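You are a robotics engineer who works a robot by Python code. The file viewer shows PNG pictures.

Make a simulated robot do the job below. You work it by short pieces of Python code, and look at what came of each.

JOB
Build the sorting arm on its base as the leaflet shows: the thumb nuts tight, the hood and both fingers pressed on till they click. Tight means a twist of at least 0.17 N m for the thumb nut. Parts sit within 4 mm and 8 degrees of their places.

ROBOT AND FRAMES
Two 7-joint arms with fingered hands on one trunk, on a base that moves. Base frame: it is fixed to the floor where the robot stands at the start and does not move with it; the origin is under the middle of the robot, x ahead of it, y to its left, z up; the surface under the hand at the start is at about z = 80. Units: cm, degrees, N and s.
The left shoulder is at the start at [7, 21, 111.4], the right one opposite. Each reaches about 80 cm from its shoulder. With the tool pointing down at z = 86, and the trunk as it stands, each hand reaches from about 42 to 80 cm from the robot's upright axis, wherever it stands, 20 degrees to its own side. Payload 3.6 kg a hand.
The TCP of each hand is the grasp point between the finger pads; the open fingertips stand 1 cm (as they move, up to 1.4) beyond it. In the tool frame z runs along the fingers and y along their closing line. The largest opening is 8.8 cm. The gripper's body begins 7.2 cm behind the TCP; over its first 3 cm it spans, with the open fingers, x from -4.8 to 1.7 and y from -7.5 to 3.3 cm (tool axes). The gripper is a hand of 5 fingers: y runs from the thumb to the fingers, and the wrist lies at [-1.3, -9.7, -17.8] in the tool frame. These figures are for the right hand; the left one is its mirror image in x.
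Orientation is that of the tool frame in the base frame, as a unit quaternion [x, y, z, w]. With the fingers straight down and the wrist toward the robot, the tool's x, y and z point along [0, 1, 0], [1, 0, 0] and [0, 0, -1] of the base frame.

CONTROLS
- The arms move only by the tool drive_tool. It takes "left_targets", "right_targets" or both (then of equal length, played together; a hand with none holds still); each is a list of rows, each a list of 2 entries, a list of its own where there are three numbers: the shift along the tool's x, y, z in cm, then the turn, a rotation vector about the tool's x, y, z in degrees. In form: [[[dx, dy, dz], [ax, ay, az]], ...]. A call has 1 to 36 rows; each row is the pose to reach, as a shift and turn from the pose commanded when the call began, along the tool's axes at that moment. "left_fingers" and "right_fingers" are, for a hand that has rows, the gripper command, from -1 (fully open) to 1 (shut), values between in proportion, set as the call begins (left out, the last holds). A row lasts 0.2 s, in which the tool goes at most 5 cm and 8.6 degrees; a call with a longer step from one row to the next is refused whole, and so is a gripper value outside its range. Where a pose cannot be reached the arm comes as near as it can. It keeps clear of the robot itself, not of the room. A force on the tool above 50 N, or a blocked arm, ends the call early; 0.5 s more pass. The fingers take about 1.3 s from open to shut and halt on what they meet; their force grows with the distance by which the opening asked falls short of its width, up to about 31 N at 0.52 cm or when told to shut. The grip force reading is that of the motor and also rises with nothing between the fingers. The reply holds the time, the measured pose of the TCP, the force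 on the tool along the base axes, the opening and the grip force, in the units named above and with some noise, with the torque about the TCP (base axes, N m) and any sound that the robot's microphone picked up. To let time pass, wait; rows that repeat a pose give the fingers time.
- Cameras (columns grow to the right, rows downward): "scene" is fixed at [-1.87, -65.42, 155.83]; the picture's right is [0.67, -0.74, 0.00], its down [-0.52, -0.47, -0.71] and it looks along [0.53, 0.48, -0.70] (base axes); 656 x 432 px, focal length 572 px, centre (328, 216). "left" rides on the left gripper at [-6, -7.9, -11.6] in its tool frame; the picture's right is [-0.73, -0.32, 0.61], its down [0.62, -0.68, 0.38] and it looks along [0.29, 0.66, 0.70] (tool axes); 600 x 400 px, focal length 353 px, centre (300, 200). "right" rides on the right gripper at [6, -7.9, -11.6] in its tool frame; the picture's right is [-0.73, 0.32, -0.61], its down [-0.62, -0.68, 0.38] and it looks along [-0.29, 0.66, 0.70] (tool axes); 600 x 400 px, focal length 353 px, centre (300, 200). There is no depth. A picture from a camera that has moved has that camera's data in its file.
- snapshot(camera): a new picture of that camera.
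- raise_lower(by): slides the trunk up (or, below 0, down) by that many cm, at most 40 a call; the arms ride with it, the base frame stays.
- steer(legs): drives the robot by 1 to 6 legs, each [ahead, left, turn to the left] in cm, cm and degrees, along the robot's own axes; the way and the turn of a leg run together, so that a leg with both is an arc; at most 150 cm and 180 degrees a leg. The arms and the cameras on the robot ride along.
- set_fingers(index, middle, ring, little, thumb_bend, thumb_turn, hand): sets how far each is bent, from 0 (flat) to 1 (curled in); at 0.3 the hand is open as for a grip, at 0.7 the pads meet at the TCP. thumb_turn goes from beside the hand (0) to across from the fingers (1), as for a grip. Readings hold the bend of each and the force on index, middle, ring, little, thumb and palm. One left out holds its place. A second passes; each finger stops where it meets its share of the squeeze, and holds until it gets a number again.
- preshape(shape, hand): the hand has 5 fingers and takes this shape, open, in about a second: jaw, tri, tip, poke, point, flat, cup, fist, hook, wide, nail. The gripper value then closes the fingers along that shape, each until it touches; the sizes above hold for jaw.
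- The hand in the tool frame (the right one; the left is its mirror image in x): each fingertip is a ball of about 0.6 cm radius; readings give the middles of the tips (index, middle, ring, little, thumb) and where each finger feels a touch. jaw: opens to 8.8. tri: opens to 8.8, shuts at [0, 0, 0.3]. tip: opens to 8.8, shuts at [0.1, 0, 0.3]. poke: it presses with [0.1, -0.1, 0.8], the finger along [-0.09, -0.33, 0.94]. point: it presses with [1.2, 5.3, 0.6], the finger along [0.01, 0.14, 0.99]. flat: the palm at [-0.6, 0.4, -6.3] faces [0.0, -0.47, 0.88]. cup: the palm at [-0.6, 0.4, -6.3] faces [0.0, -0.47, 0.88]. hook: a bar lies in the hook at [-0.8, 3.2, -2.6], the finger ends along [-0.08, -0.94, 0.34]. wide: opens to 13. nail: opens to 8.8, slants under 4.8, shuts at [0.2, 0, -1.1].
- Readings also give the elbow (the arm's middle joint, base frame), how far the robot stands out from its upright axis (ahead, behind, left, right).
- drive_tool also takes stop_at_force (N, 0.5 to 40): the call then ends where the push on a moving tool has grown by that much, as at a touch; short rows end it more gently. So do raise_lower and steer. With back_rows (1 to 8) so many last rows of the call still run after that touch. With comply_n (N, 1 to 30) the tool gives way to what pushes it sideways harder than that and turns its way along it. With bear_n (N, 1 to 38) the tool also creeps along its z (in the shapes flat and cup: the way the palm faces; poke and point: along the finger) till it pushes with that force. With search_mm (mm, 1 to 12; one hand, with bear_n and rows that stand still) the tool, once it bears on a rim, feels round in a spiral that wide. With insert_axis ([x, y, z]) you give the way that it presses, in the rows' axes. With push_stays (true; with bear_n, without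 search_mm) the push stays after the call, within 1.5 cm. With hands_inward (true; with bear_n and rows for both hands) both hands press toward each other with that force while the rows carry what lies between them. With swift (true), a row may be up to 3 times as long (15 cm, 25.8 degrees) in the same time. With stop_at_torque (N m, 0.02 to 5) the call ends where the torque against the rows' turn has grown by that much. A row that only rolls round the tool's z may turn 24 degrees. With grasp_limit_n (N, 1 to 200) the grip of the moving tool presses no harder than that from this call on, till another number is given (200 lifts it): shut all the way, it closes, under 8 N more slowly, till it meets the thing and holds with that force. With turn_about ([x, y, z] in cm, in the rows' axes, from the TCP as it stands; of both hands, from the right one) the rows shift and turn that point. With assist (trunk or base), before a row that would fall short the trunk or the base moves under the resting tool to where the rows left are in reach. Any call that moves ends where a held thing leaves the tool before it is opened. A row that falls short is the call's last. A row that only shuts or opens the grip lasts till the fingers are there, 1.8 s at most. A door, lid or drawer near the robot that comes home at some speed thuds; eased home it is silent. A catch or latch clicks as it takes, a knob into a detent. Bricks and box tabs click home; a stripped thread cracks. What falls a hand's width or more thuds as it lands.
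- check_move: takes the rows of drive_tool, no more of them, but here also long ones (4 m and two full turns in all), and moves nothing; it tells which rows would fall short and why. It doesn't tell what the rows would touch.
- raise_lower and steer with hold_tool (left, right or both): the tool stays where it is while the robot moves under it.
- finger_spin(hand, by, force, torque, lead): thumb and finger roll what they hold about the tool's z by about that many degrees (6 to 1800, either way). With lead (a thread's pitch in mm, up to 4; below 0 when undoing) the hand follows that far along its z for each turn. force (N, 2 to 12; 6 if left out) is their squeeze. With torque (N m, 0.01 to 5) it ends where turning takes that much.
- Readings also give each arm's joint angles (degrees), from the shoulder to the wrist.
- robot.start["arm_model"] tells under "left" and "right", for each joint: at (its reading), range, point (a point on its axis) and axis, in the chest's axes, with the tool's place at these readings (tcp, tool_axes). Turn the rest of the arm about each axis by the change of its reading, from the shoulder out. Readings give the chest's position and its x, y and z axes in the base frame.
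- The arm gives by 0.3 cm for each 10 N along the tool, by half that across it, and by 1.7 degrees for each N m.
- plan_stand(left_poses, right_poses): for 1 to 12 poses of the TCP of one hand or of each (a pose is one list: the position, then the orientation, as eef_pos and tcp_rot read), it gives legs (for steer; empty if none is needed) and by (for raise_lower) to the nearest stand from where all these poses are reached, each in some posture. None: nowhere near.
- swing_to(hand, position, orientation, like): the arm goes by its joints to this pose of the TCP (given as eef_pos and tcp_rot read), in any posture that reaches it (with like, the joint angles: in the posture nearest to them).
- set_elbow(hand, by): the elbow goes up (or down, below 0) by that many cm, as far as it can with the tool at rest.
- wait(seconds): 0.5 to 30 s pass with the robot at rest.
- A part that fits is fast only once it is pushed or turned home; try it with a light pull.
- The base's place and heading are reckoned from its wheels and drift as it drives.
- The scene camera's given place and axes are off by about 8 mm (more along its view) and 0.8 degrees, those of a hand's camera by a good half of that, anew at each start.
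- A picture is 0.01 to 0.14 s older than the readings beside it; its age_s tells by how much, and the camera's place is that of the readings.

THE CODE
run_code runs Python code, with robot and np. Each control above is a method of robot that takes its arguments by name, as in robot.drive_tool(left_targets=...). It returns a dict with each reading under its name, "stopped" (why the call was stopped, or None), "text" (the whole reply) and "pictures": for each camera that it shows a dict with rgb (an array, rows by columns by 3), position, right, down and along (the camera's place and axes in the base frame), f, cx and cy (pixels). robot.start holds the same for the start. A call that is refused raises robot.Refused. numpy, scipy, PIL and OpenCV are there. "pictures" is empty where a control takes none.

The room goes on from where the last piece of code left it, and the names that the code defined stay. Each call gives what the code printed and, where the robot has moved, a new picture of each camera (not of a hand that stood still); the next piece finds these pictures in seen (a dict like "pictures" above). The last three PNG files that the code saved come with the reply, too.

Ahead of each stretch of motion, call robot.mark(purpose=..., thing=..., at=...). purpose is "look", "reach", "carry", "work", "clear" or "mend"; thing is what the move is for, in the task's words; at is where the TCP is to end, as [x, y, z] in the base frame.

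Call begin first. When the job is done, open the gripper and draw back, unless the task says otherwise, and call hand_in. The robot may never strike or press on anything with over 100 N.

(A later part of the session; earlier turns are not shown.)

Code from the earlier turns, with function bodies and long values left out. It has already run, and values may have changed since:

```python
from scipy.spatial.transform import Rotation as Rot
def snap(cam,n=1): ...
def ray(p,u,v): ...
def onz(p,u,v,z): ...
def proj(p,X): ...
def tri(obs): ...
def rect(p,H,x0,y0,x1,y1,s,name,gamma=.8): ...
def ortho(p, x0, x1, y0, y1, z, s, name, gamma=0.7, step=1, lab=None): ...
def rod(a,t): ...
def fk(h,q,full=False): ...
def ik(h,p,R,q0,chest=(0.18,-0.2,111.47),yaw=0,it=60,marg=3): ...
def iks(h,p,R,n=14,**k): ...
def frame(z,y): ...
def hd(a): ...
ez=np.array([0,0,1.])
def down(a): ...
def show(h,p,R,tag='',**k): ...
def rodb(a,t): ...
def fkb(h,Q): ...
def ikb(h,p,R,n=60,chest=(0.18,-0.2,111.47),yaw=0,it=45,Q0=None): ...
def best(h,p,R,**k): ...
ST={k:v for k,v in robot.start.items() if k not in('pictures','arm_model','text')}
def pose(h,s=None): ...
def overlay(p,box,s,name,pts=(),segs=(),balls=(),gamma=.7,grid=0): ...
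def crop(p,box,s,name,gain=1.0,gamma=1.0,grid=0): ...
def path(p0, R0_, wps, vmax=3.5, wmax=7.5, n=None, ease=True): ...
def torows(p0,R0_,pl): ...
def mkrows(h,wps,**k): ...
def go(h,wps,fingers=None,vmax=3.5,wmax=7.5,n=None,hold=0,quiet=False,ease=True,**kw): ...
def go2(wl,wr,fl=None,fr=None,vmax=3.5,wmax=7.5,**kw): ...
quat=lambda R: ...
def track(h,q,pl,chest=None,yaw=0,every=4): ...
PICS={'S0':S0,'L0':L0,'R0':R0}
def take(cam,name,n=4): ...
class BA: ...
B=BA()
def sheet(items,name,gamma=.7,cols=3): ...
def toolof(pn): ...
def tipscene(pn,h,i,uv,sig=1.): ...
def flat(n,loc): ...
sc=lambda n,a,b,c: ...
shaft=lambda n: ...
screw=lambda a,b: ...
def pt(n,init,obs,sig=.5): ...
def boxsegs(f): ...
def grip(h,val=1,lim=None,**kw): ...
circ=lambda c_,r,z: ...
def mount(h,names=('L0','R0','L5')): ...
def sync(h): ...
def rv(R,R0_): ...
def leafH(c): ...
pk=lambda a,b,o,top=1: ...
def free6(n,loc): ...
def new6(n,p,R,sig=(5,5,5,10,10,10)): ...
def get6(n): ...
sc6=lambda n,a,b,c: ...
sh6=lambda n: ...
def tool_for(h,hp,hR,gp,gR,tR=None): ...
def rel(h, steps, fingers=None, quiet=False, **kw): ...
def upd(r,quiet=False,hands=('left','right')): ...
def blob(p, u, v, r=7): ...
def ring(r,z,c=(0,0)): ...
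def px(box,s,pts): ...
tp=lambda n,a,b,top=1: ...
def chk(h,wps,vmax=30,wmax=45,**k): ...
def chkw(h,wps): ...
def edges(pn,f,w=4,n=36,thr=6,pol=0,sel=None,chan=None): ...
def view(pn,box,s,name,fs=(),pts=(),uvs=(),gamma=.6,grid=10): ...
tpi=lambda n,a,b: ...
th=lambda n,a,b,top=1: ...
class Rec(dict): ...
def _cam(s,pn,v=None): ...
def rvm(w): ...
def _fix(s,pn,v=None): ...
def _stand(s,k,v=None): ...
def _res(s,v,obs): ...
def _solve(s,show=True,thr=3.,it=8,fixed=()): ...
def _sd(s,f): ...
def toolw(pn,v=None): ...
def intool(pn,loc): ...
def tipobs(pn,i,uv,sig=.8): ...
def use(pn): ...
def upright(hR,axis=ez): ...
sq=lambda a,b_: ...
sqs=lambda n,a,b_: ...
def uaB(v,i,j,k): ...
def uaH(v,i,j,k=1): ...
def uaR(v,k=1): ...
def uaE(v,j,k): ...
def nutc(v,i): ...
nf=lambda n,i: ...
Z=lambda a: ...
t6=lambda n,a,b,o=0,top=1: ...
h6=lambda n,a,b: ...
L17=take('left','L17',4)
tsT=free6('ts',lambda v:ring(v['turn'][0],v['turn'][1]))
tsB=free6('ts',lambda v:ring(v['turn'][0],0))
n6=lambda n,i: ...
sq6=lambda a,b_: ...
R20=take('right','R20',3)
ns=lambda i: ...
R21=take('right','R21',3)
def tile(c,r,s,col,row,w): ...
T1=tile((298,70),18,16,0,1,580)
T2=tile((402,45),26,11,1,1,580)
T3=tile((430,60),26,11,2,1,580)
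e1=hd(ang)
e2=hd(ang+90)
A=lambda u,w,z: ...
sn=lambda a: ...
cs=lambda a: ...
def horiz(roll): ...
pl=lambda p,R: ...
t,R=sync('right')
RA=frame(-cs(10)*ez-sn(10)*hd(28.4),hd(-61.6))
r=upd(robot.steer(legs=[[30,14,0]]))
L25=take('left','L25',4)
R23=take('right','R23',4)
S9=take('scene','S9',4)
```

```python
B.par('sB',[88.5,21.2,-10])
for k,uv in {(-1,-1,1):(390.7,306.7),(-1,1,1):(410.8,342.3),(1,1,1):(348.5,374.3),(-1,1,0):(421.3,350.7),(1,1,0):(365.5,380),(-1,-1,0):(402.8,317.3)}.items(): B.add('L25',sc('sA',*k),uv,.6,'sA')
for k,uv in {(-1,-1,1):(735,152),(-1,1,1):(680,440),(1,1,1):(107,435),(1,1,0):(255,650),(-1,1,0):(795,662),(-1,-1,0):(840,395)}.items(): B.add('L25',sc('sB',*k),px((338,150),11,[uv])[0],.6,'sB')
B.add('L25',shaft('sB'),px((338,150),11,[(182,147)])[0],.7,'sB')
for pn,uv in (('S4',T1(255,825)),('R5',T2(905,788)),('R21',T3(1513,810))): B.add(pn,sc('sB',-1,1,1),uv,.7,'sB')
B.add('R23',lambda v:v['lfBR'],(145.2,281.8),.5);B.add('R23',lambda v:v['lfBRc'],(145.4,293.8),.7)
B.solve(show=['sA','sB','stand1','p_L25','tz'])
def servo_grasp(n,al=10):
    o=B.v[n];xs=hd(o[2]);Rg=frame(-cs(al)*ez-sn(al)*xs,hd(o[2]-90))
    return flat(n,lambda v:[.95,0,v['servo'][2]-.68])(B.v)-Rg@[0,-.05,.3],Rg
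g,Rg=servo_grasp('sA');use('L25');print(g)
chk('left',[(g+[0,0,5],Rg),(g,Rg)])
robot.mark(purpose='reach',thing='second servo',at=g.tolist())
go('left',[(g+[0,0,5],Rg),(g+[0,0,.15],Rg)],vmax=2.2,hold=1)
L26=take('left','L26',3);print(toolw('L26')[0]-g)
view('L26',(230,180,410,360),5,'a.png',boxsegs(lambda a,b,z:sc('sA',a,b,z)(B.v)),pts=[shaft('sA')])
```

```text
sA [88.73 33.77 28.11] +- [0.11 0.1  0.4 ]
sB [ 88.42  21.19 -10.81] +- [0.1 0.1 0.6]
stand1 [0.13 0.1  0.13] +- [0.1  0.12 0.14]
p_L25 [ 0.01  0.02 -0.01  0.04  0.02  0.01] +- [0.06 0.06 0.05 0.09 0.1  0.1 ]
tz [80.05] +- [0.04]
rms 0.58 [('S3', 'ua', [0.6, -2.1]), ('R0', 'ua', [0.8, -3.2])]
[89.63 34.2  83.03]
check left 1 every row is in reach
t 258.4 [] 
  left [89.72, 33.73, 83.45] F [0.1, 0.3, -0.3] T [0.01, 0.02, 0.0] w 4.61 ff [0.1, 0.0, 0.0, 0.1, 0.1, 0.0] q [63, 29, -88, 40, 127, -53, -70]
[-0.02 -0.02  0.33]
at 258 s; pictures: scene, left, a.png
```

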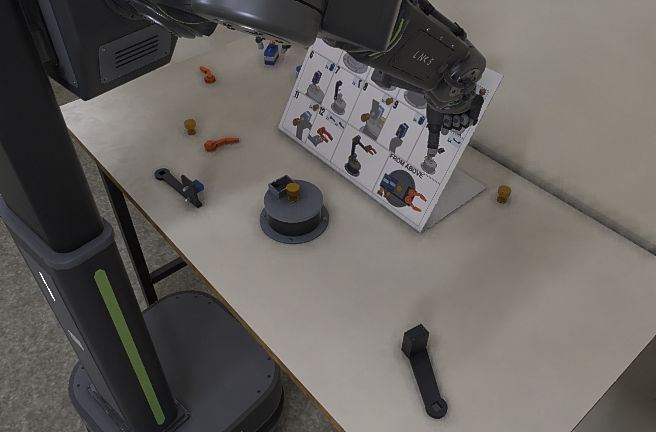

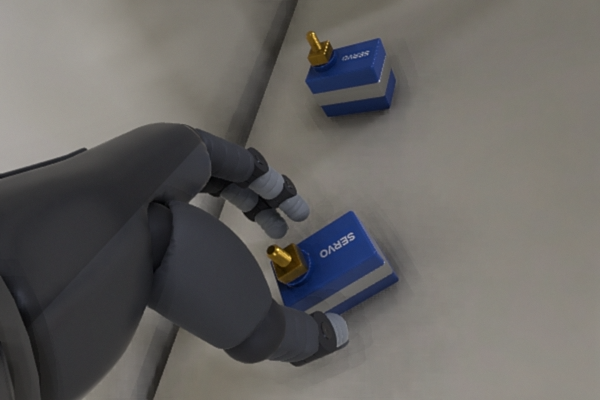

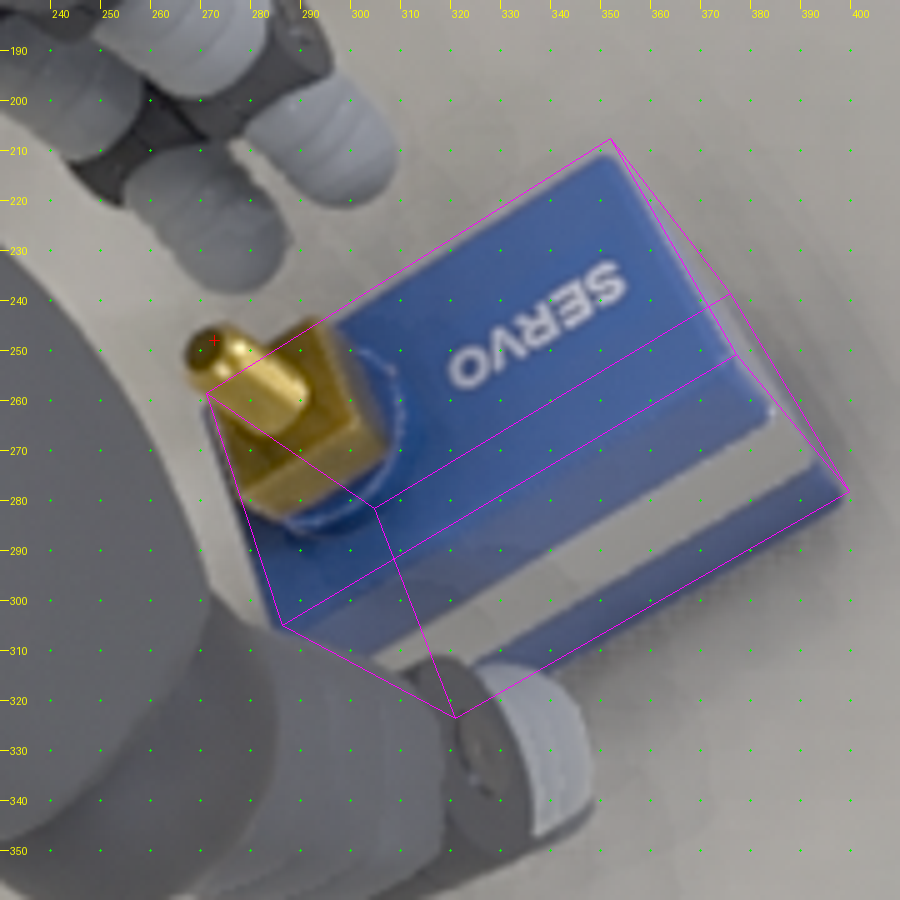

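```python
d=-.33*ez+.08*hd(28)+.06*hd(118)
r=rel('left',[d]*5,fingers=1,grasp_limit_n=24);print(r['left_fingertips'],r['left_touch'])
L27=take('left','L27',3)
crop(S9,(148,160,218,215),18,'a.png',gamma=.5,grid=10)
crop(R20,(145,0,235,55),14,'b.png',gamma=.5,grid=10)
sheet([(L17,(570,190),55,6),(R21,(60,25),50,6)],'c.png',cols=2,gamma=.5)
```

```text
t 259.9 [] 
  left [89.58, 33.87, 83.06] F [-0.2, -0.23, 0.05] T [0.01, -0.02, -0.02] w 1.86 ff [7.1, 5.1, 0.0, 0.1, 12.3, 0.0] q [62, 29, -88, 38, 127, -54, -71]
[[-0.68, 1.43, 0.44], [0.66, 1.43, 0.31], [2.09, -0.67, -4.84], [3.13, -0.64, -5.32], [0.02, -1.81, 0.29]] [[-0.72, 0.98, 0.38], [0.69, 1.1, 0.35], None, None, [-0.01, -1.39, 0.31]]
at 260 s; pictures: scene, left, a.png, b.png, c.png
```

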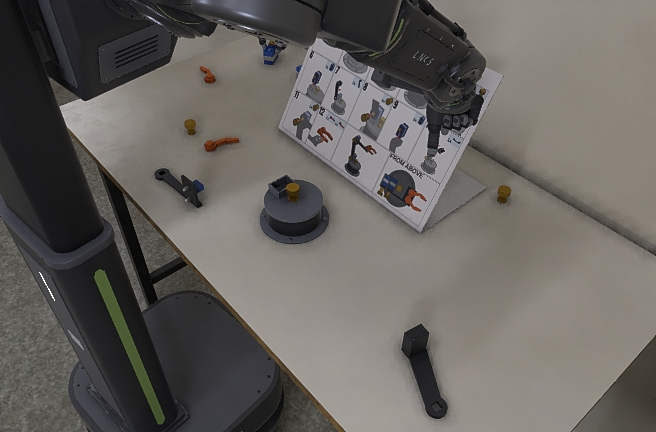

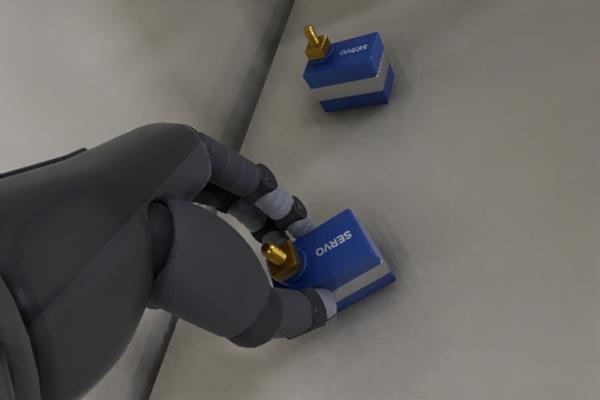

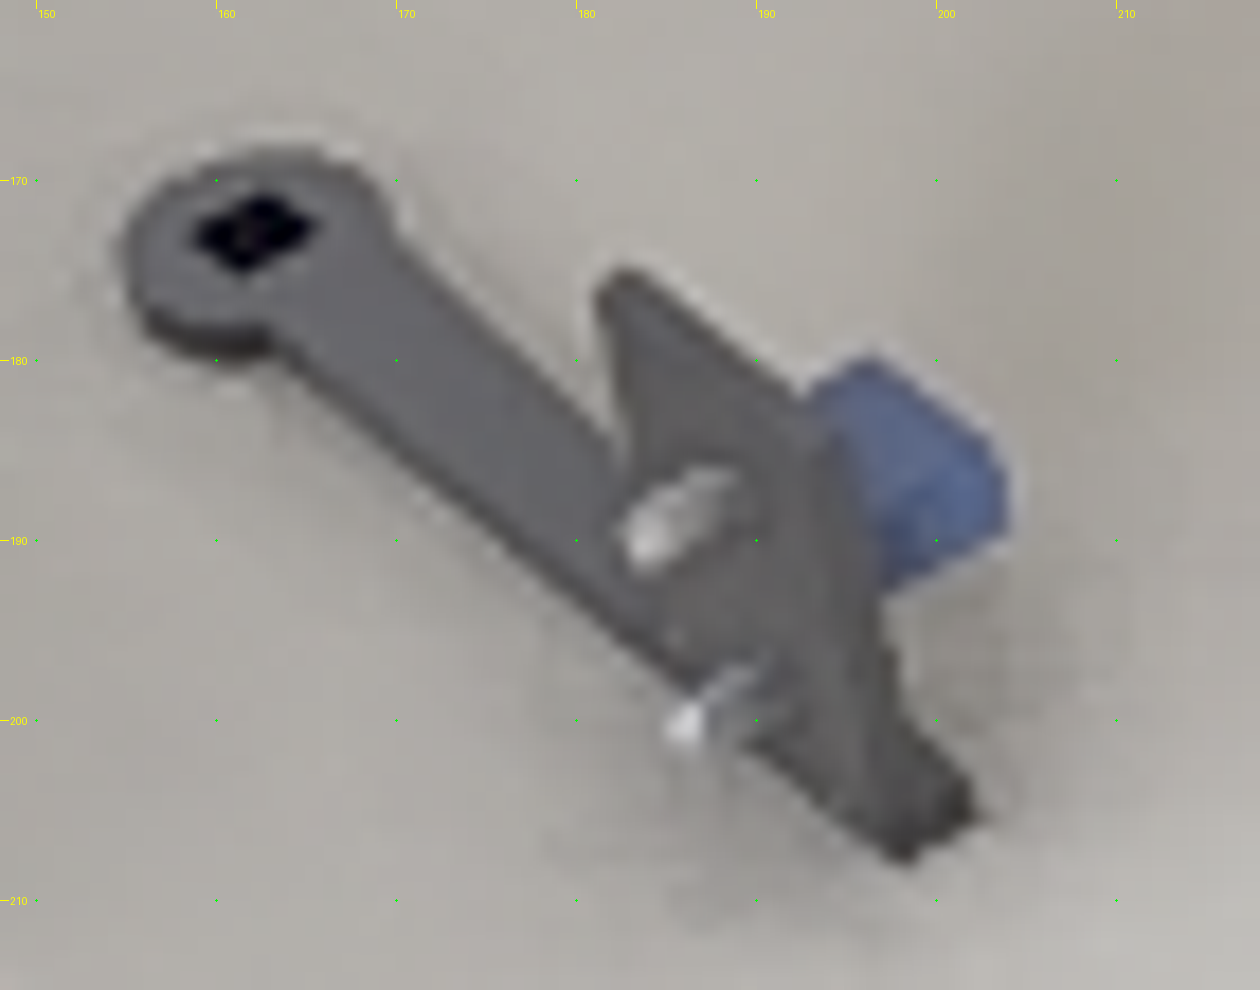

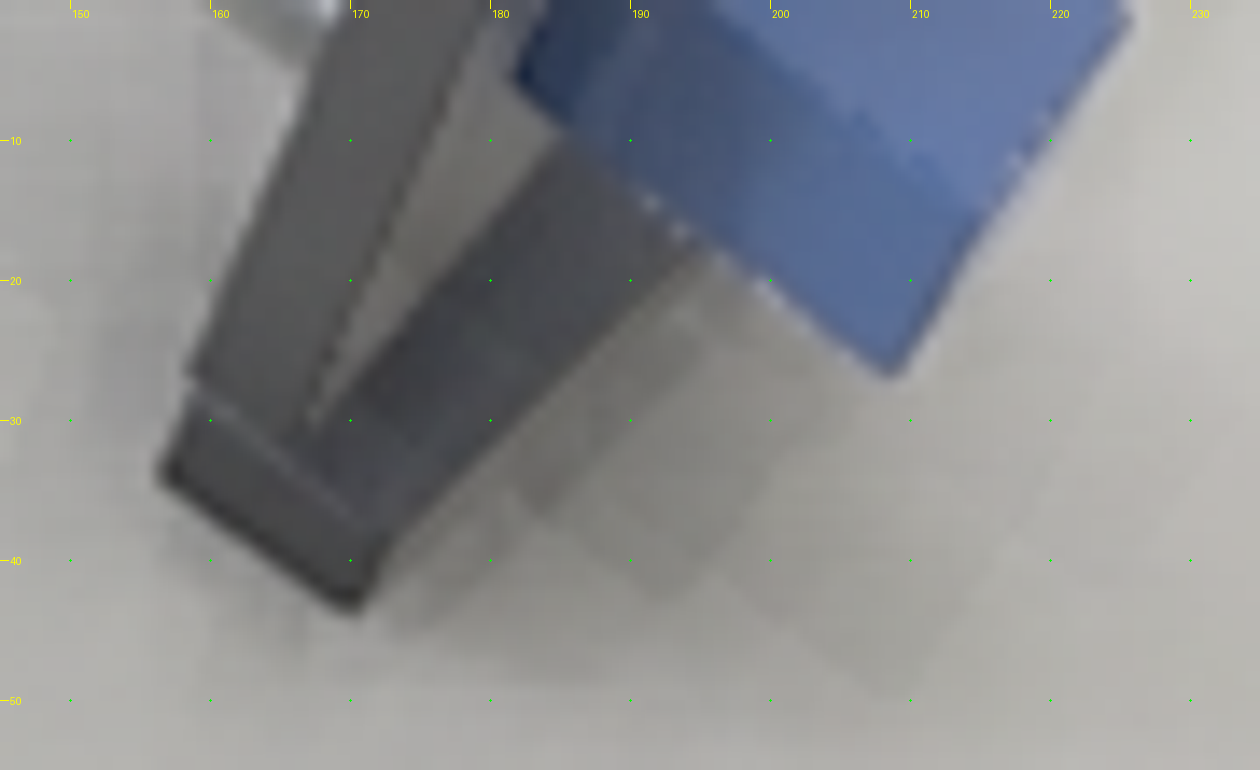

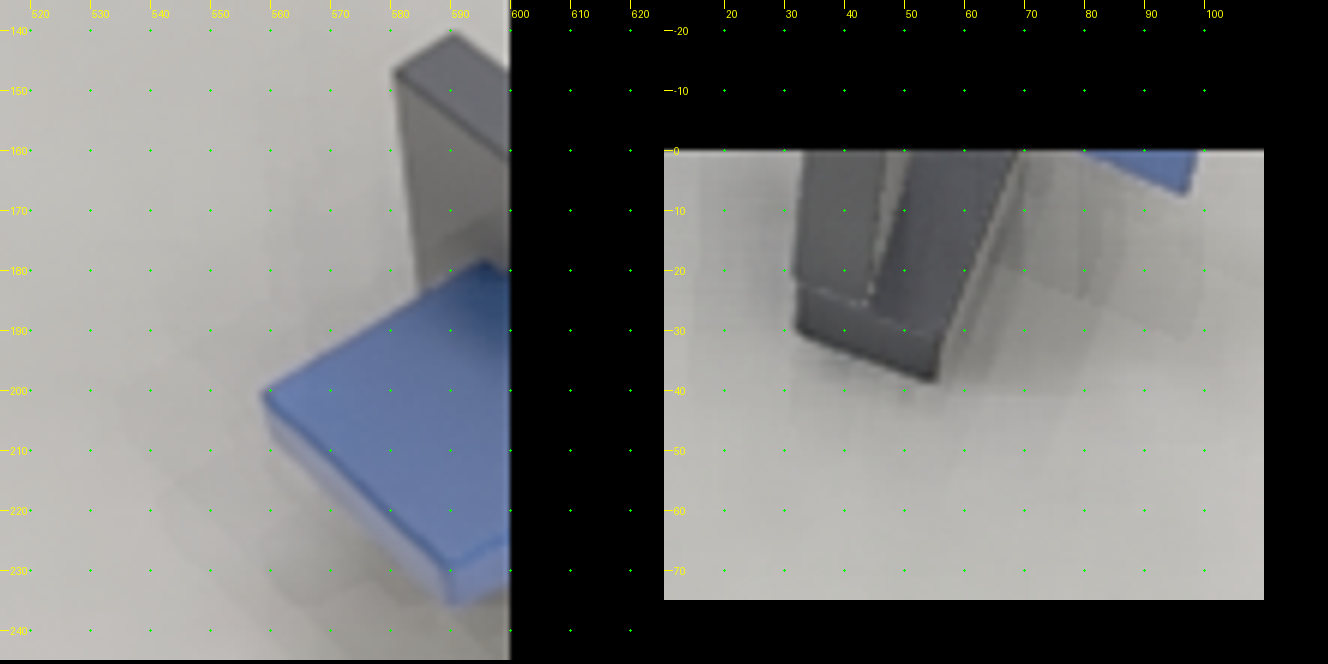

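```python
B.par('f',[42.4,17.7,177])
B.par('fa',[12.9,9.4,.2,.85,5.5,.85,.6,1.54]) # yEnd,y0,x0,x1,H,bar half,thick,hubR
B.par('fp',[11.4,1.7,4.1,2.3]) # pin y, z1, z2, tip x
B.par('fb',[10,12.4,2.6,3.9,-2.1]) # block y0,y1,z0,z1,x
def faP(v,i,j,k): a=v['fa'];return [a[2+i],a[1-j],[0,a[6],a[4]][k]]   # i: 0 lower face,1 pin face; j: 0 hub side,1 end
def faE(v,i,k): a=v['fa'];return [i*a[5],a[0],k*a[6]]
def faL(v,i,k): a=v['fa'];return np.array([[i*a[5],1.5,k*a[6]],[i*a[5],a[0],k*a[6]]])
def faR(v,k=1): a=v['fa'];return ring(a[7],a[6]*k)
def faH(v,i,j,k=1): return [i*v['ua'][7],j*v['ua'][7],v['fa'][6]*k]
def faPin(v,i,tip=1): return [v['fp'][3] if tip else v['fa'][3],v['fp'][0],v['fp'][1+i]]
def faB(v,i,j,k): a=v['fb'];return [a[4] if i else v['fa'][2],a[j],a[2+k]]
F=lambda fn,*k:flat('f',lambda v:fn(v,*k))
P_=lambda b,s,x,y:px(b,s,[(x,y)])[0]
b=(148,160);s_=18
B.add('S9',F(faR),px(b,s_,[(120,255),(170,185),(290,147),(370,180),(395,225),(200,330)]),.5,'f');B.add('S9',F(faR,0),px(b,s_,[(160,338),(235,363)]),.5,'f')
for k,uv in {(1,1):(243,280),(-1,-1):(268,187),(1,-1):(186,237),(-1,1):(323,228)}.items(): B.add('S9',F(faH,*k),P_(b,s_,*uv),.6,'f')
B.add('S9',F(faL,1,0),px(b,s_,[(300,378),(650,668),(850,832)]),.5,'f');B.add('S9',F(faL,-1,1),px(b,s_,[(420,255),(600,430)]),.5,'f')
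for fn,k,uv in ((faP,(1,0,2),(590,292)),(faP,(0,0,2),(632,262)),(faE,(1,0),(905,868)),(faE,(-1,0),(985,818)),(faPin,(1,),(645,548)),(faPin,(0,),(684,725)),(faB,(1,0,1),(873,347)),(faB,(1,1,0),(1012,530))): B.add('S9',F(fn,*k),P_(b,s_,*uv),.6,'f')
b=(145,0);s_=14
for fn,k,uv in ((faE,(1,0),(152,480)),(faE,(-1,0),(355,620)),(faE,(-1,1),(392,540)),(faP,(1,1,1),(183,375)),(faB,(1,1,0),(893,385)),(faB,(0,1,0),(508,80))): B.add('R20',F(fn,*k),P_(b,s_,*uv),.6,'f')
B.add('R20',F(faP,0,1,1),P_(b,s_,305,450),1.2,'f')
for fn,k,uv in ((faP,(0,1,2),(580.3,146.7)),(faP,(1,1,2),(590.8,140)),(faB,(1,1,1),(558.2,200.5)),(faB,(1,0,1),(589.6,229.6)),(faB,(1,0,0),(590.5,236.5)),(faB,(0,1,1),(595.8,178))): B.add('L17',F(fn,*k),uv,.6,'f')
for fn,k,uv in ((faE,(1,0),(31.7,30.2)),(faE,(-1,0),(55.5,39.2)),(faB,(1,1,0),(97.3,8))): B.add('R21',F(fn,*k),uv,.6,'f')
B.add(None,lambda v:v['fa'][3]-v['fa'][5],0,.05)
B.solve(show=['f','fa','fp','fb'])
def fa_segs(G):
    S_=[G(faR),G(faL,1,1),G(faL,-1,1),G(faL,1,0),G(faL,-1,0),lambda v:np.array([G(faH,i,j)(v) for i,j in((1,1),(1,-1),(-1,-1),(-1,1),(1,1))])]
    for i in(0,1):
        S_.append(lambda v,i=i:np.array([G(faP,i,j,k)(v) for j,k in((0,1),(0,2),(1,2),(1,1))]))
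        S_.append(lambda v,i=i:np.array([G(faPin,i,k)(v) for k in(0,1)]))
        S_.append(lambda v,i=i:np.array([G(faB,a,b_,i)(v) for a,b_ in((0,0),(1,0),(1,1),(0,1))]))
    return S_
view('S9',(148,160,218,215),14,'a.png',fa_segs(F),grid=0)
```

```text
f [ 42.31  17.38 176.1 ] +- [0.06 0.09 0.24]
fa [12.76  9.03  0.02  0.6   5.83  0.57  0.67  1.47] +- [0.09 0.15 0.03 0.03 0.09 0.01 0.04 0.04]
fp [11.24  1.89  4.34  1.79] +- [569.53 556.62 537.81 276.7 ]
fb [ 9.49 11.75  2.53  3.6  -2.12] +- [0.09 0.09 0.04 0.08 0.02]
rms 0.6 [('S3', 'ua', [0.6, -2.1]), ('R0', 'ua', [0.8, -3.2]), ('S9', 'f', [-2.4, -1.3])]
at 260 s; pictures: a.png
```

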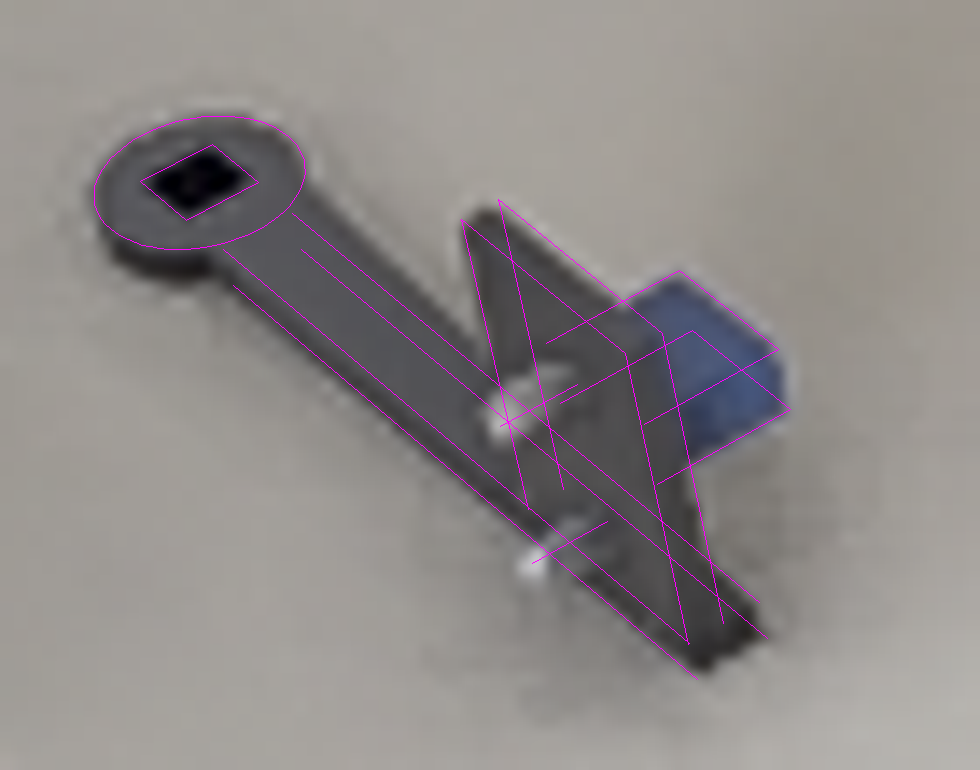

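```python
t,R=use('L27');o=B.v['sA'];hp=np.array([o[0],o[1],B.v['tz'][0]]);hR=rod(ez,np.radians(o[2]));HIN=(R.T@(hp-t),R.T@hR);print(HIN[0])
robot.mark(purpose='carry',thing='second servo',at=A(-1.33,3.1,88.2).tolist())
go('left',[(t+[0,0,3],R),(t+[-3,1,11],R)],vmax=3.5)
r=upd(robot.steer(legs=[[-18.2,-13.7,0]]));print(r['robot x, y, heading'],r['chest position'])
STAND=2;B.par('stand2',B.v['stand1'],np.array([.5,.5,.5]))
t,R=sync('left')
# servo frame in its final place: x up, z toward the robot; origin = middle of the back face
gR=np.stack([ez,e2,-e1],1)
def servo_at(w,zbot): return A(B.v['servo'][2]/2,w,zbot+B.v['servo'][0]/2)
p1,R1_=tool_for('left',t+R@HIN[0],R@HIN[1],servo_at(3.1,87.7),gR);print(p1,R1_[:,2])
wp=[(np.array([57,8,96.]),Rot.from_matrix(R).as_matrix()@Rot.from_rotvec(.55*Rot.from_matrix(R.T@R1_).as_rotvec()).as_matrix()),(p1+[0,.5,4],R1_),(p1,R1_)]
chk('left',wp,vmax=8,wmax=20)
```

```text
[-0.49 -0.05  3.06]
t 261.4 [] 
  left [86.61, 34.98, 93.96] F [-0.7, 0.1, -0.5] T [0.05, -0.03, 0.01] w 1.59 ff [12.0, 11.9, 0.0, 0.0, 23.6, 0.0] q [77, 47, -97, 72, 123, -50, -51]
t 263.8 [] 
  left [68.35, 21.0, 93.81] F [0.2, 0.1, -0.1] T [-0.01, -0.01, -0.02] w 1.56 ff [12.2, 11.1, 0.0, 0.1, 23.3, 0.0] q [77, 47, -97, 72, 123, -50, -51]
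  right [41.44, -46.39, 103.95] F [0.7, -0.1, -0.1] T [0.0, 0.0, 0.0] w 4.22 ff [0.0, 0.0, 0.1, 0.0, 0.1, 0.0] q [44, 126, -76, 126, 121, -21, -33]
[11.9, -0.19, -0.6] [12.01, -0.12, 126.34]
[50.23 -7.56 90.9 ] [ 0.98 -0.13 -0.17]
check left 6 every row is in reach
at 264 s; pictures: scene, right, left
```

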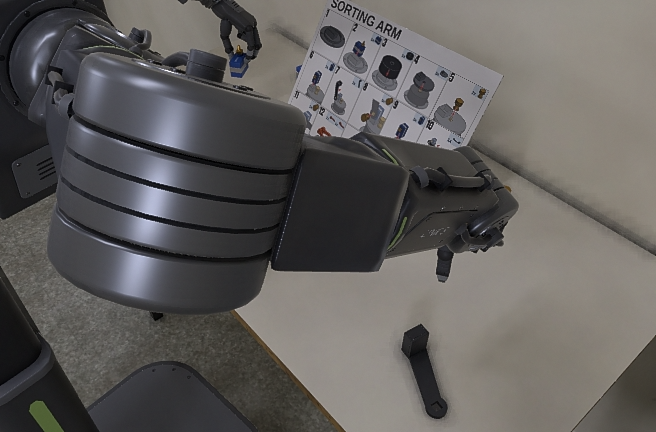

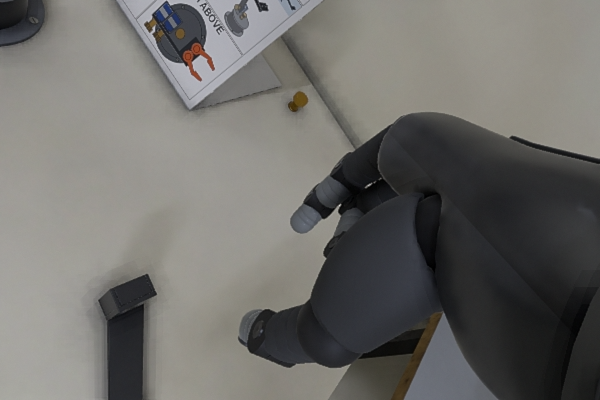

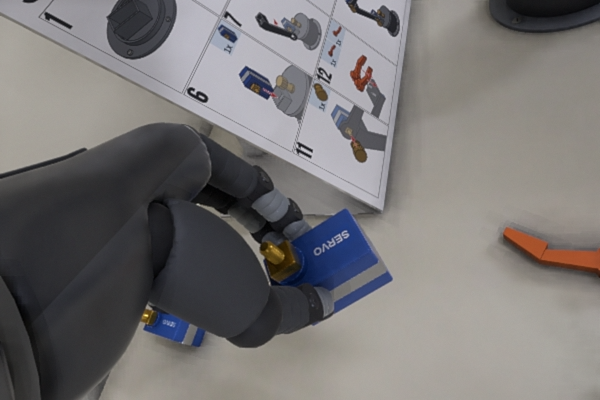

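```python
L28=take('left','L28',3);R24=take('right','R24',3)
items=[]
for pn,f in (('L28',lambda v:v['lfBL']),('L28',screw(1,1)),('R24',lambda v:v['lfBR']),('R24',screw(1,-1))):
    q=proj(B.cam(pn),f(B.v));print(pn,q);items.append((PICS[pn],q,12,14))
sheet(items,'a.png',cols=4)
def ua_grasp(o,be=60):
    xu=hd(o[2]);Rg=frame(-cs(be)*ez-sn(be)*xu,hd(o[2]-90))
    return flat('u',lambda v:[9.1,v['ua'][2],3.3])(B.v)-Rg@[0,-.05,.3],Rg
gU,RgU=ua_grasp(B.v['u']);o=B.v['u'];uR=rod(ez,np.radians(o[2]));up=np.array([o[0],o[1],B.v['tz'][0]])
UF=np.stack([ez,-e2,e1],1)
pU,RU=tool_for('right',up,uR,A(-2.87,3.1,88.35),UF,tR=(gU,RgU));print(gU,pU,RU[:,2])
sync('right')
mid=lambda Ra,Rb,f:Ra@Rot.from_rotvec(f*Rot.from_matrix(Ra.T@Rb).as_rotvec()).as_matrix()
print(np.degrees(Rot.from_matrix(RgU.T@RU).magnitude()))
chk('right',[(gU-7*RgU[:,2],RgU),(gU,RgU),(gU+[0,0,8],RgU),([47,-25,102],mid(RgU,RU,.5)),(pU-3*e1,RU),(pU,RU)],vmax=8,wmax=20)
for o in ikb('right',gU,RgU,chest=np.array(ST['chest position']),n=40)[:8:2]: print(o[0].round(),o[1].round(),o[2][3])
```

```text
L28 [378.75 196.58]
L28 [515.67  19.97]
R24 [191.19  99.1 ]
R24 [36.33 20.29]
[ 42.96 -43.25  83.52] [52.44 -4.73 97.71] [-0.5   0.06 -0.87]
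125.89304046060673
check right 12 right hand would fall short: row 3, 4, 5, 6, 7, 8, 9 (row 3: joint 6 at its end (1 is at the shoulder); short by 5.7 cm and 20.0 degrees; another posture of the arm reaches the last pose; with assist the robot looks for a place from which the rows are in reach)
22.0 [-23.  -1.  10. 111. -60. -59.   6.] [  9.51 -21.15  97.03]
22.0 [-23.  -1.  10. 111. -60. -59.   6.] [  9.51 -21.18  97.03]
22.0 [-23.  -1.  10. 111. -60. -59.   6.] [  9.51 -21.19  97.03]
22.0 [-23.  -1.  10. 111. -60. -59.   6.] [  9.5  -21.2   97.03]
at 264 s; pictures: scene, a.png
```

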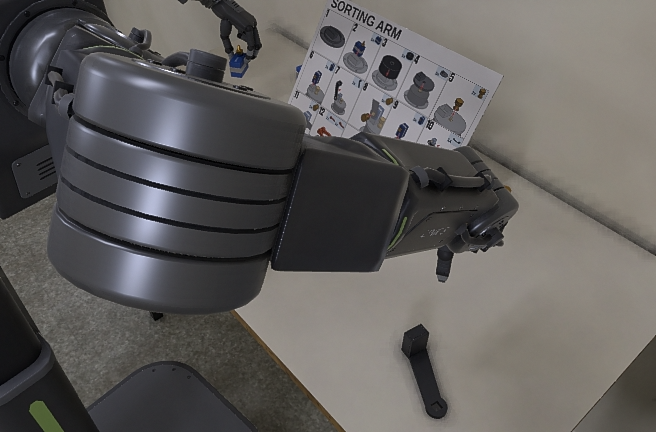

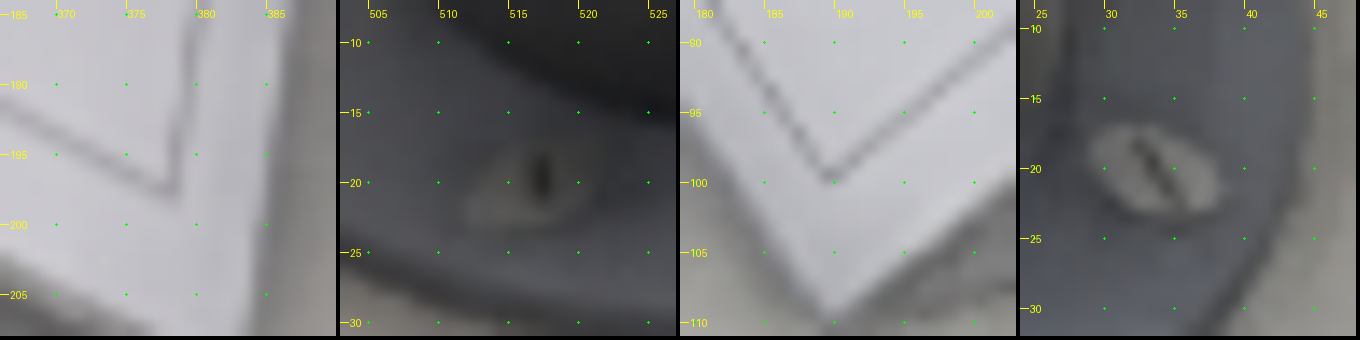

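```python
B.add('L28',lambda v:v['lfBL'],(378.2,197.9),.5);B.add('L28',screw(1,1),(517.4,19.9),.6);B.add('R24',lambda v:v['lfBR'],(189.7,99.9),.5);B.add('R24',screw(1,-1),(33.8,19.7),.6)
B.solve(show=['stand1','stand2'])
def toreal(p,R=np.eye(3)):
    Rs,ts=B.stand(STAND);return Rs.T@(np.array(p)-ts),Rs.T@R
ph,Rh=toreal(gU+[0,-1,7.5],RgU)
robot.mark(purpose='reach',thing='upper arm',at=ph.tolist())
upd(robot.preshape(shape='tri',hand='right'),quiet=True)
r=upd(robot.swing_to(hand='right',position=ph.tolist(),orientation=quat(Rh),like=[-23,3,8,115,-60,-59,6]),hands=('right',));print(r['right_elbow'])
R25=take('right','R25',3);use('R25')
chk('right',[(gU,RgU),(gU+[0,0,8],RgU),([47,-25,102],mid(RgU,RU,.5)),(pU-3*e1,RU),(pU,RU)],vmax=8,wmax=20)
```

```text
stand1 [0.11 0.08 0.17] +- [0.09 0.11 0.13]
stand2 [ 0.24 -0.02  0.49] +- [0.09 0.11 0.19]
rms 0.6 [('S3', 'ua', [0.6, -2.1]), ('R0', 'ua', [0.8, -3.2]), ('S9', 'f', [-2.4, -1.3])]
t 268.6 [] 
  right [42.29, -44.14, 90.97] F [0.5, 0.5, -0.3] T [0.03, 0.0, 0.01] w 8.16 ff [0.1, 0.0, 0.1, 0.0, 0.0, 0.0] q [-24, 5, 9, 126, -51, -70, -5]
[8.74, -24.17, 97.21]
check right 9 right hand would fall short: row 4, 5, 6, 7, 8, 9 (row 4: the arm would meet the robot's body; short by 5.2 cm and 15.0 degrees; another posture of the arm reaches the last pose; with assist the robot looks for a place from which the rows are in reach)
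at 269 s; pictures: scene, right
```

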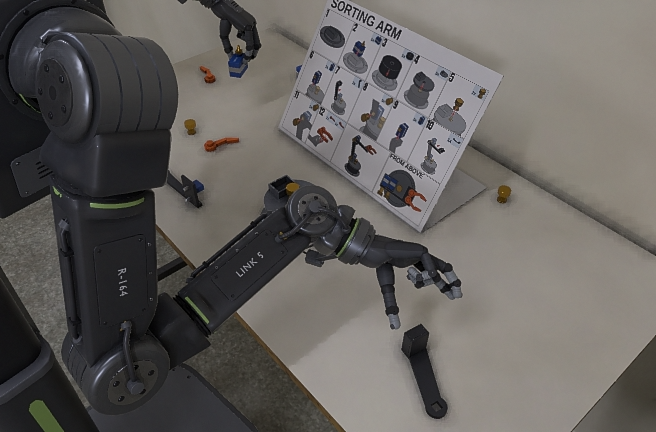

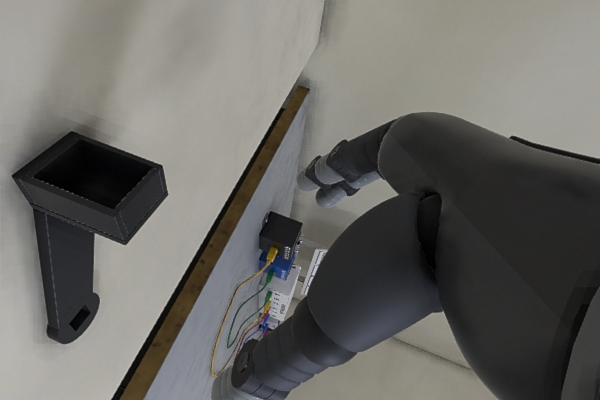

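```python
t,R=use('L28')
p1,R1_=tool_for('left',t+R@HIN[0],R@HIN[1],servo_at(3.1,87.6),gR)
wp=[(np.array([57,8,96.]),mid(R,R1_,.55)),(p1+[0,.3,4.2],R1_),(p1,R1_)]
robot.mark(purpose='carry',thing='second servo',at=(p1-[0,0,2.55]).tolist())
r=go('left',wp,vmax=3,hold=1);print(r['left_touch'],r['left_elbow'])
L29=take('left','L29',4);S10=take('scene','S10',6);t,R=toolw('L29');print(t-p1,rv(R,R1_))
new6('hA',t+R@HIN[0],R@HIN[1],(.2,.2,.2,2,2,2))
pkO=[lambda v:np.array([t6('ts',a,b_)(v) for a,b_ in((1,1),(1,-1),(-1,-1),(-1,1),(1,1))])]
view('L29',(240,170,480,380),5,'a.png',boxsegs(lambda a,b,z:sc6('hA',a,b,z)(B.v))+pkO+[tsT],pts=[sh6('hA')])
view('S10',(250,140,320,210),14,'b.png',boxsegs(lambda a,b,z:sc6('hA',a,b,z)(B.v))+pkO,pts=[sh6('hA')])
```

```text
t 272.8 [] 
  left [49.77, -7.88, 90.6] F [0.4, 0.6, -0.8] T [0.02, 0.0, 0.01] w 1.49 ff [12.2, 10.6, 0.0, 0.1, 22.8, 0.0] q [32, 28, -97, 111, -60, -47, 12]
[[-0.66, 1.08, 0.44], [0.63, 1.1, 0.28], None, None, [-0.07, -1.46, 0.19]] [33.78, 32.72, 102.28]
[-0.13 -0.22 -0.03] [-0.23 -0.07  0.24]
at 274 s; pictures: scene, left, a.png, b.png
```

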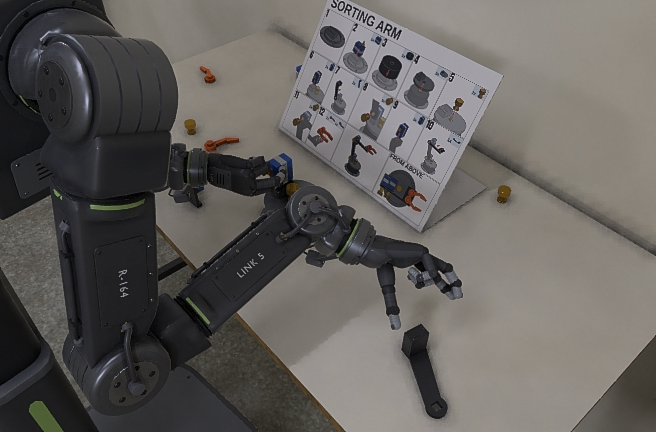

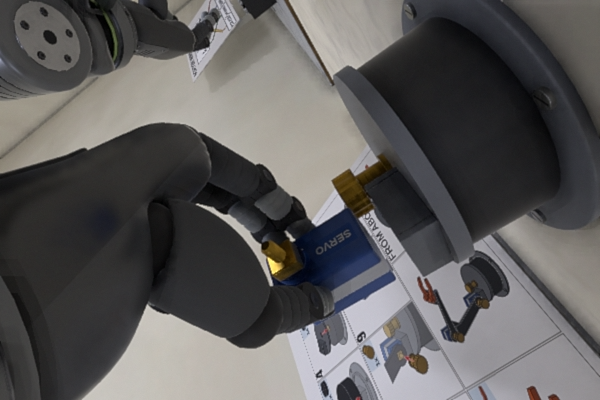

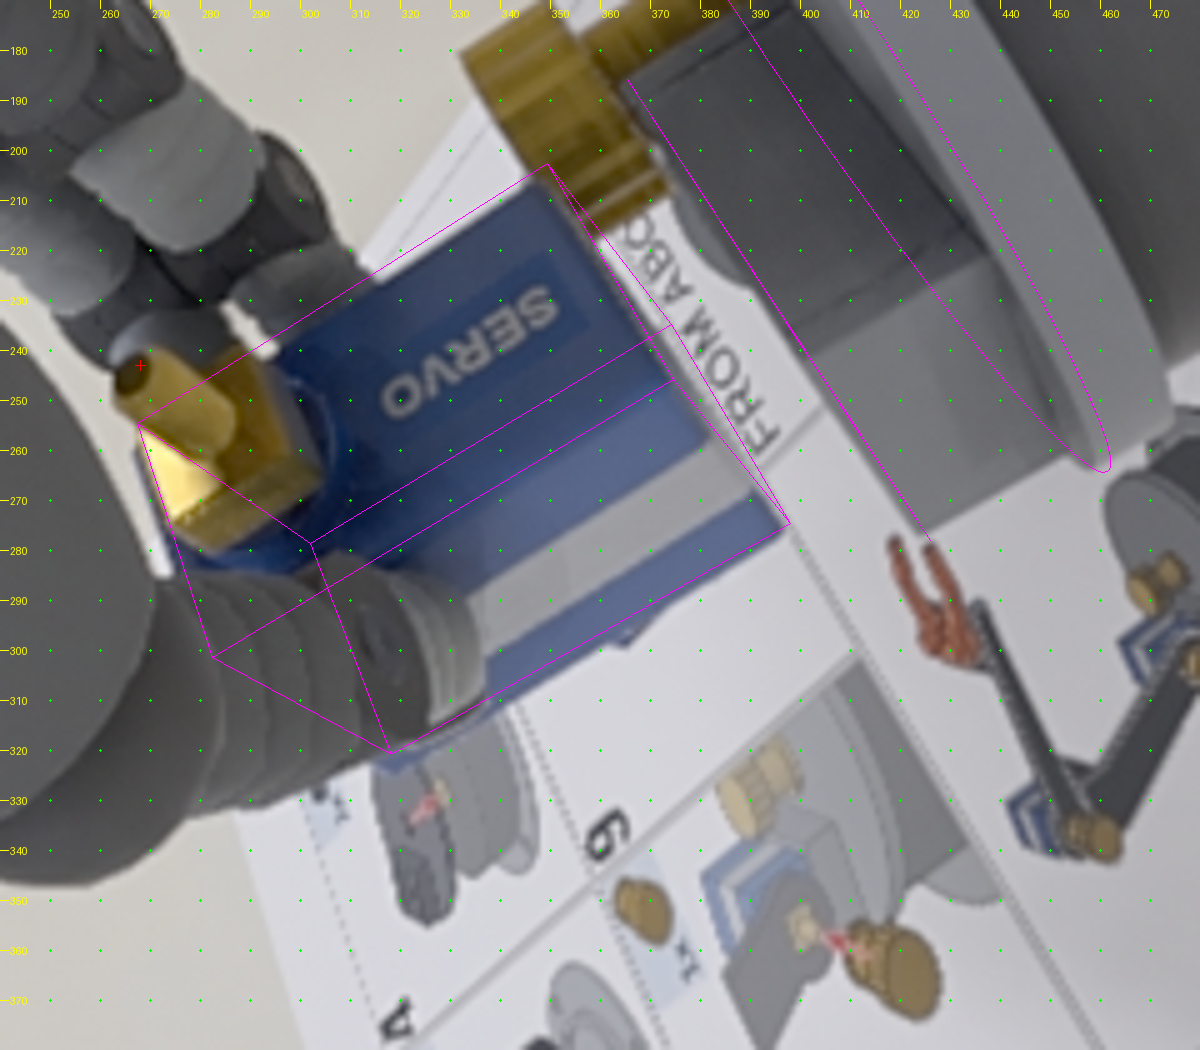

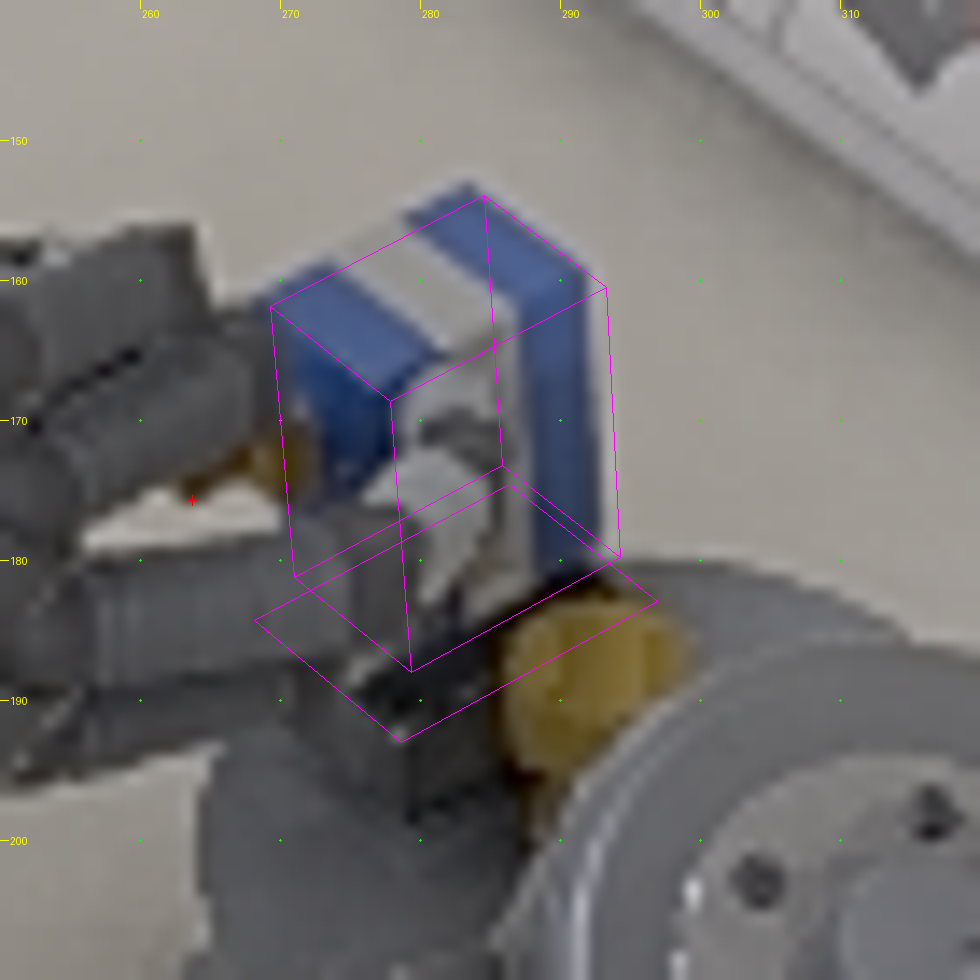

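```python
b=(240,170);s_=5
for k,uv in {(-1,-1,1):(538,180),(-1,1,1):(668,392),(-1,1,0):(790,530),(1,1,0):(388,775)}.items(): B.add('L29',sc6('hA',*k),P_(b,s_,*uv),.6,'hA')
B.add('L29',sh6('hA'),P_(b,s_,132,378),.6,'hA')
sq6s=lambda n,a,b_:free6(n,lambda v:[v['servo'][3]+a*v['sq'][0],b_*v['sq'][0],v['servo'][2]+v['sq'][1]])
for k,uv in {(-1,-1):(232,345),(-1,1):(288,458),(1,1):(172,530)}.items(): B.add('L29',sq6s('hA',*k),P_(b,s_,*uv),.9,'hA')
for k,uv in {(-1,1):(628,80),(1,1):(808,362),(1,-1):(925,535),(1,1,0,0):(990,260),(1,-1,0,0):(1072,455)}.items(): B.add('L29',t6('ts',*k),P_(b,s_,*uv),.6,'ts')
B.add('L29',tsB,px(b,s_,[(965,50),(1080,230),(1165,370)]),.8,'ts')
B.add('L29',tsB,edges('L29',tsB,w=4,thr=5,n=80,sel=lambda a:a[1]<150 and a[0]>355 and a[0]-350>(a[1]-66)*.72),1.,'ts')
b=(250,140);s_=14
for k,uv in {(1,1,0):(470,180),(1,-1,0):(588,278),(1,1,1):(250,298),(-1,-1,0):(604,560)}.items(): B.add('S10',sc6('hA',*k),P_(b,s_,*uv),.5,'hA')
B.add('S10',t6('ts',-1,1),P_(b,s_,405,742),.7,'ts')
B.add(None,lambda v:(toolw('L29',v)[1].T@(free6('hA',[1,0,2.7])(v)-toolw('L29',v)[0]))[1],-.19,.05)
B.solve(show=['stand2','ts','hA','servo','turn','p_L29'])
tsR=get6('ts')[1];gR=np.stack([tsR[:,2],tsR[:,0],tsR[:,1]],1)
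def rep(v): return tsR.T@(free6('hA',lambda v:[-v['servo'][0]/2,0,v['servo'][2]/2])(v)-free6('ts',lambda v:[v['turn'][3],0,v['turn'][2]])(v))
print('offset w,-u,z',B.est(rep));hp,hR=get6('hA');print(rv(hR,gR))
view('L29',(240,60,500,340),4,'a.png',boxsegs(lambda a,b,z:sc6('hA',a,b,z)(B.v))+pkO+[tsB],pts=[sh6('hA')],uvs=[u for o in B.obs if o[0]=='L29' for u in o[2].reshape(-1,2)],grid=0)
```

```text
stand2 [0.18 0.02 0.54] +- [0.06 0.06 0.17]
ts [ 51.08 -10.75  84.35   0.31  -0.06  -0.14] +- [0.03 0.03 0.04 0.19 0.2  0.21]
hA [52.91 -7.92 89.83 -1.05  0.27  0.41] +- [0.04 0.04 0.04 0.42 0.34 0.45]
servo [4.4  2.43 3.35 1.07 2.22] +- [0.02 0.01 0.02 0.01 0.03]
turn [5.31 0.71 2.23 3.09 2.07 1.55] +- [0.01 0.02 0.02 0.02 0.01 0.01]
p_L29 [-0.04  0.03 -0.02 -0.01  0.03  0.03] +- [0.05 0.05 0.04 0.09 0.09 0.1 ]
rms 0.67 [('S3', 'ua', [0.6, -2.1]), ('R0', 'ua', [0.8, -3.2]), ('S9', 'f', [-2.4, -1.3]), ('L29', 'ts', [-5.7, -3.7, 0.3])]
offset w,-u,z (array([-0.09,  0.24,  1.03]), array([0.03, 0.05, 0.02]))
[-1.59  0.27  0.89]
at 274 s; pictures: a.png
```

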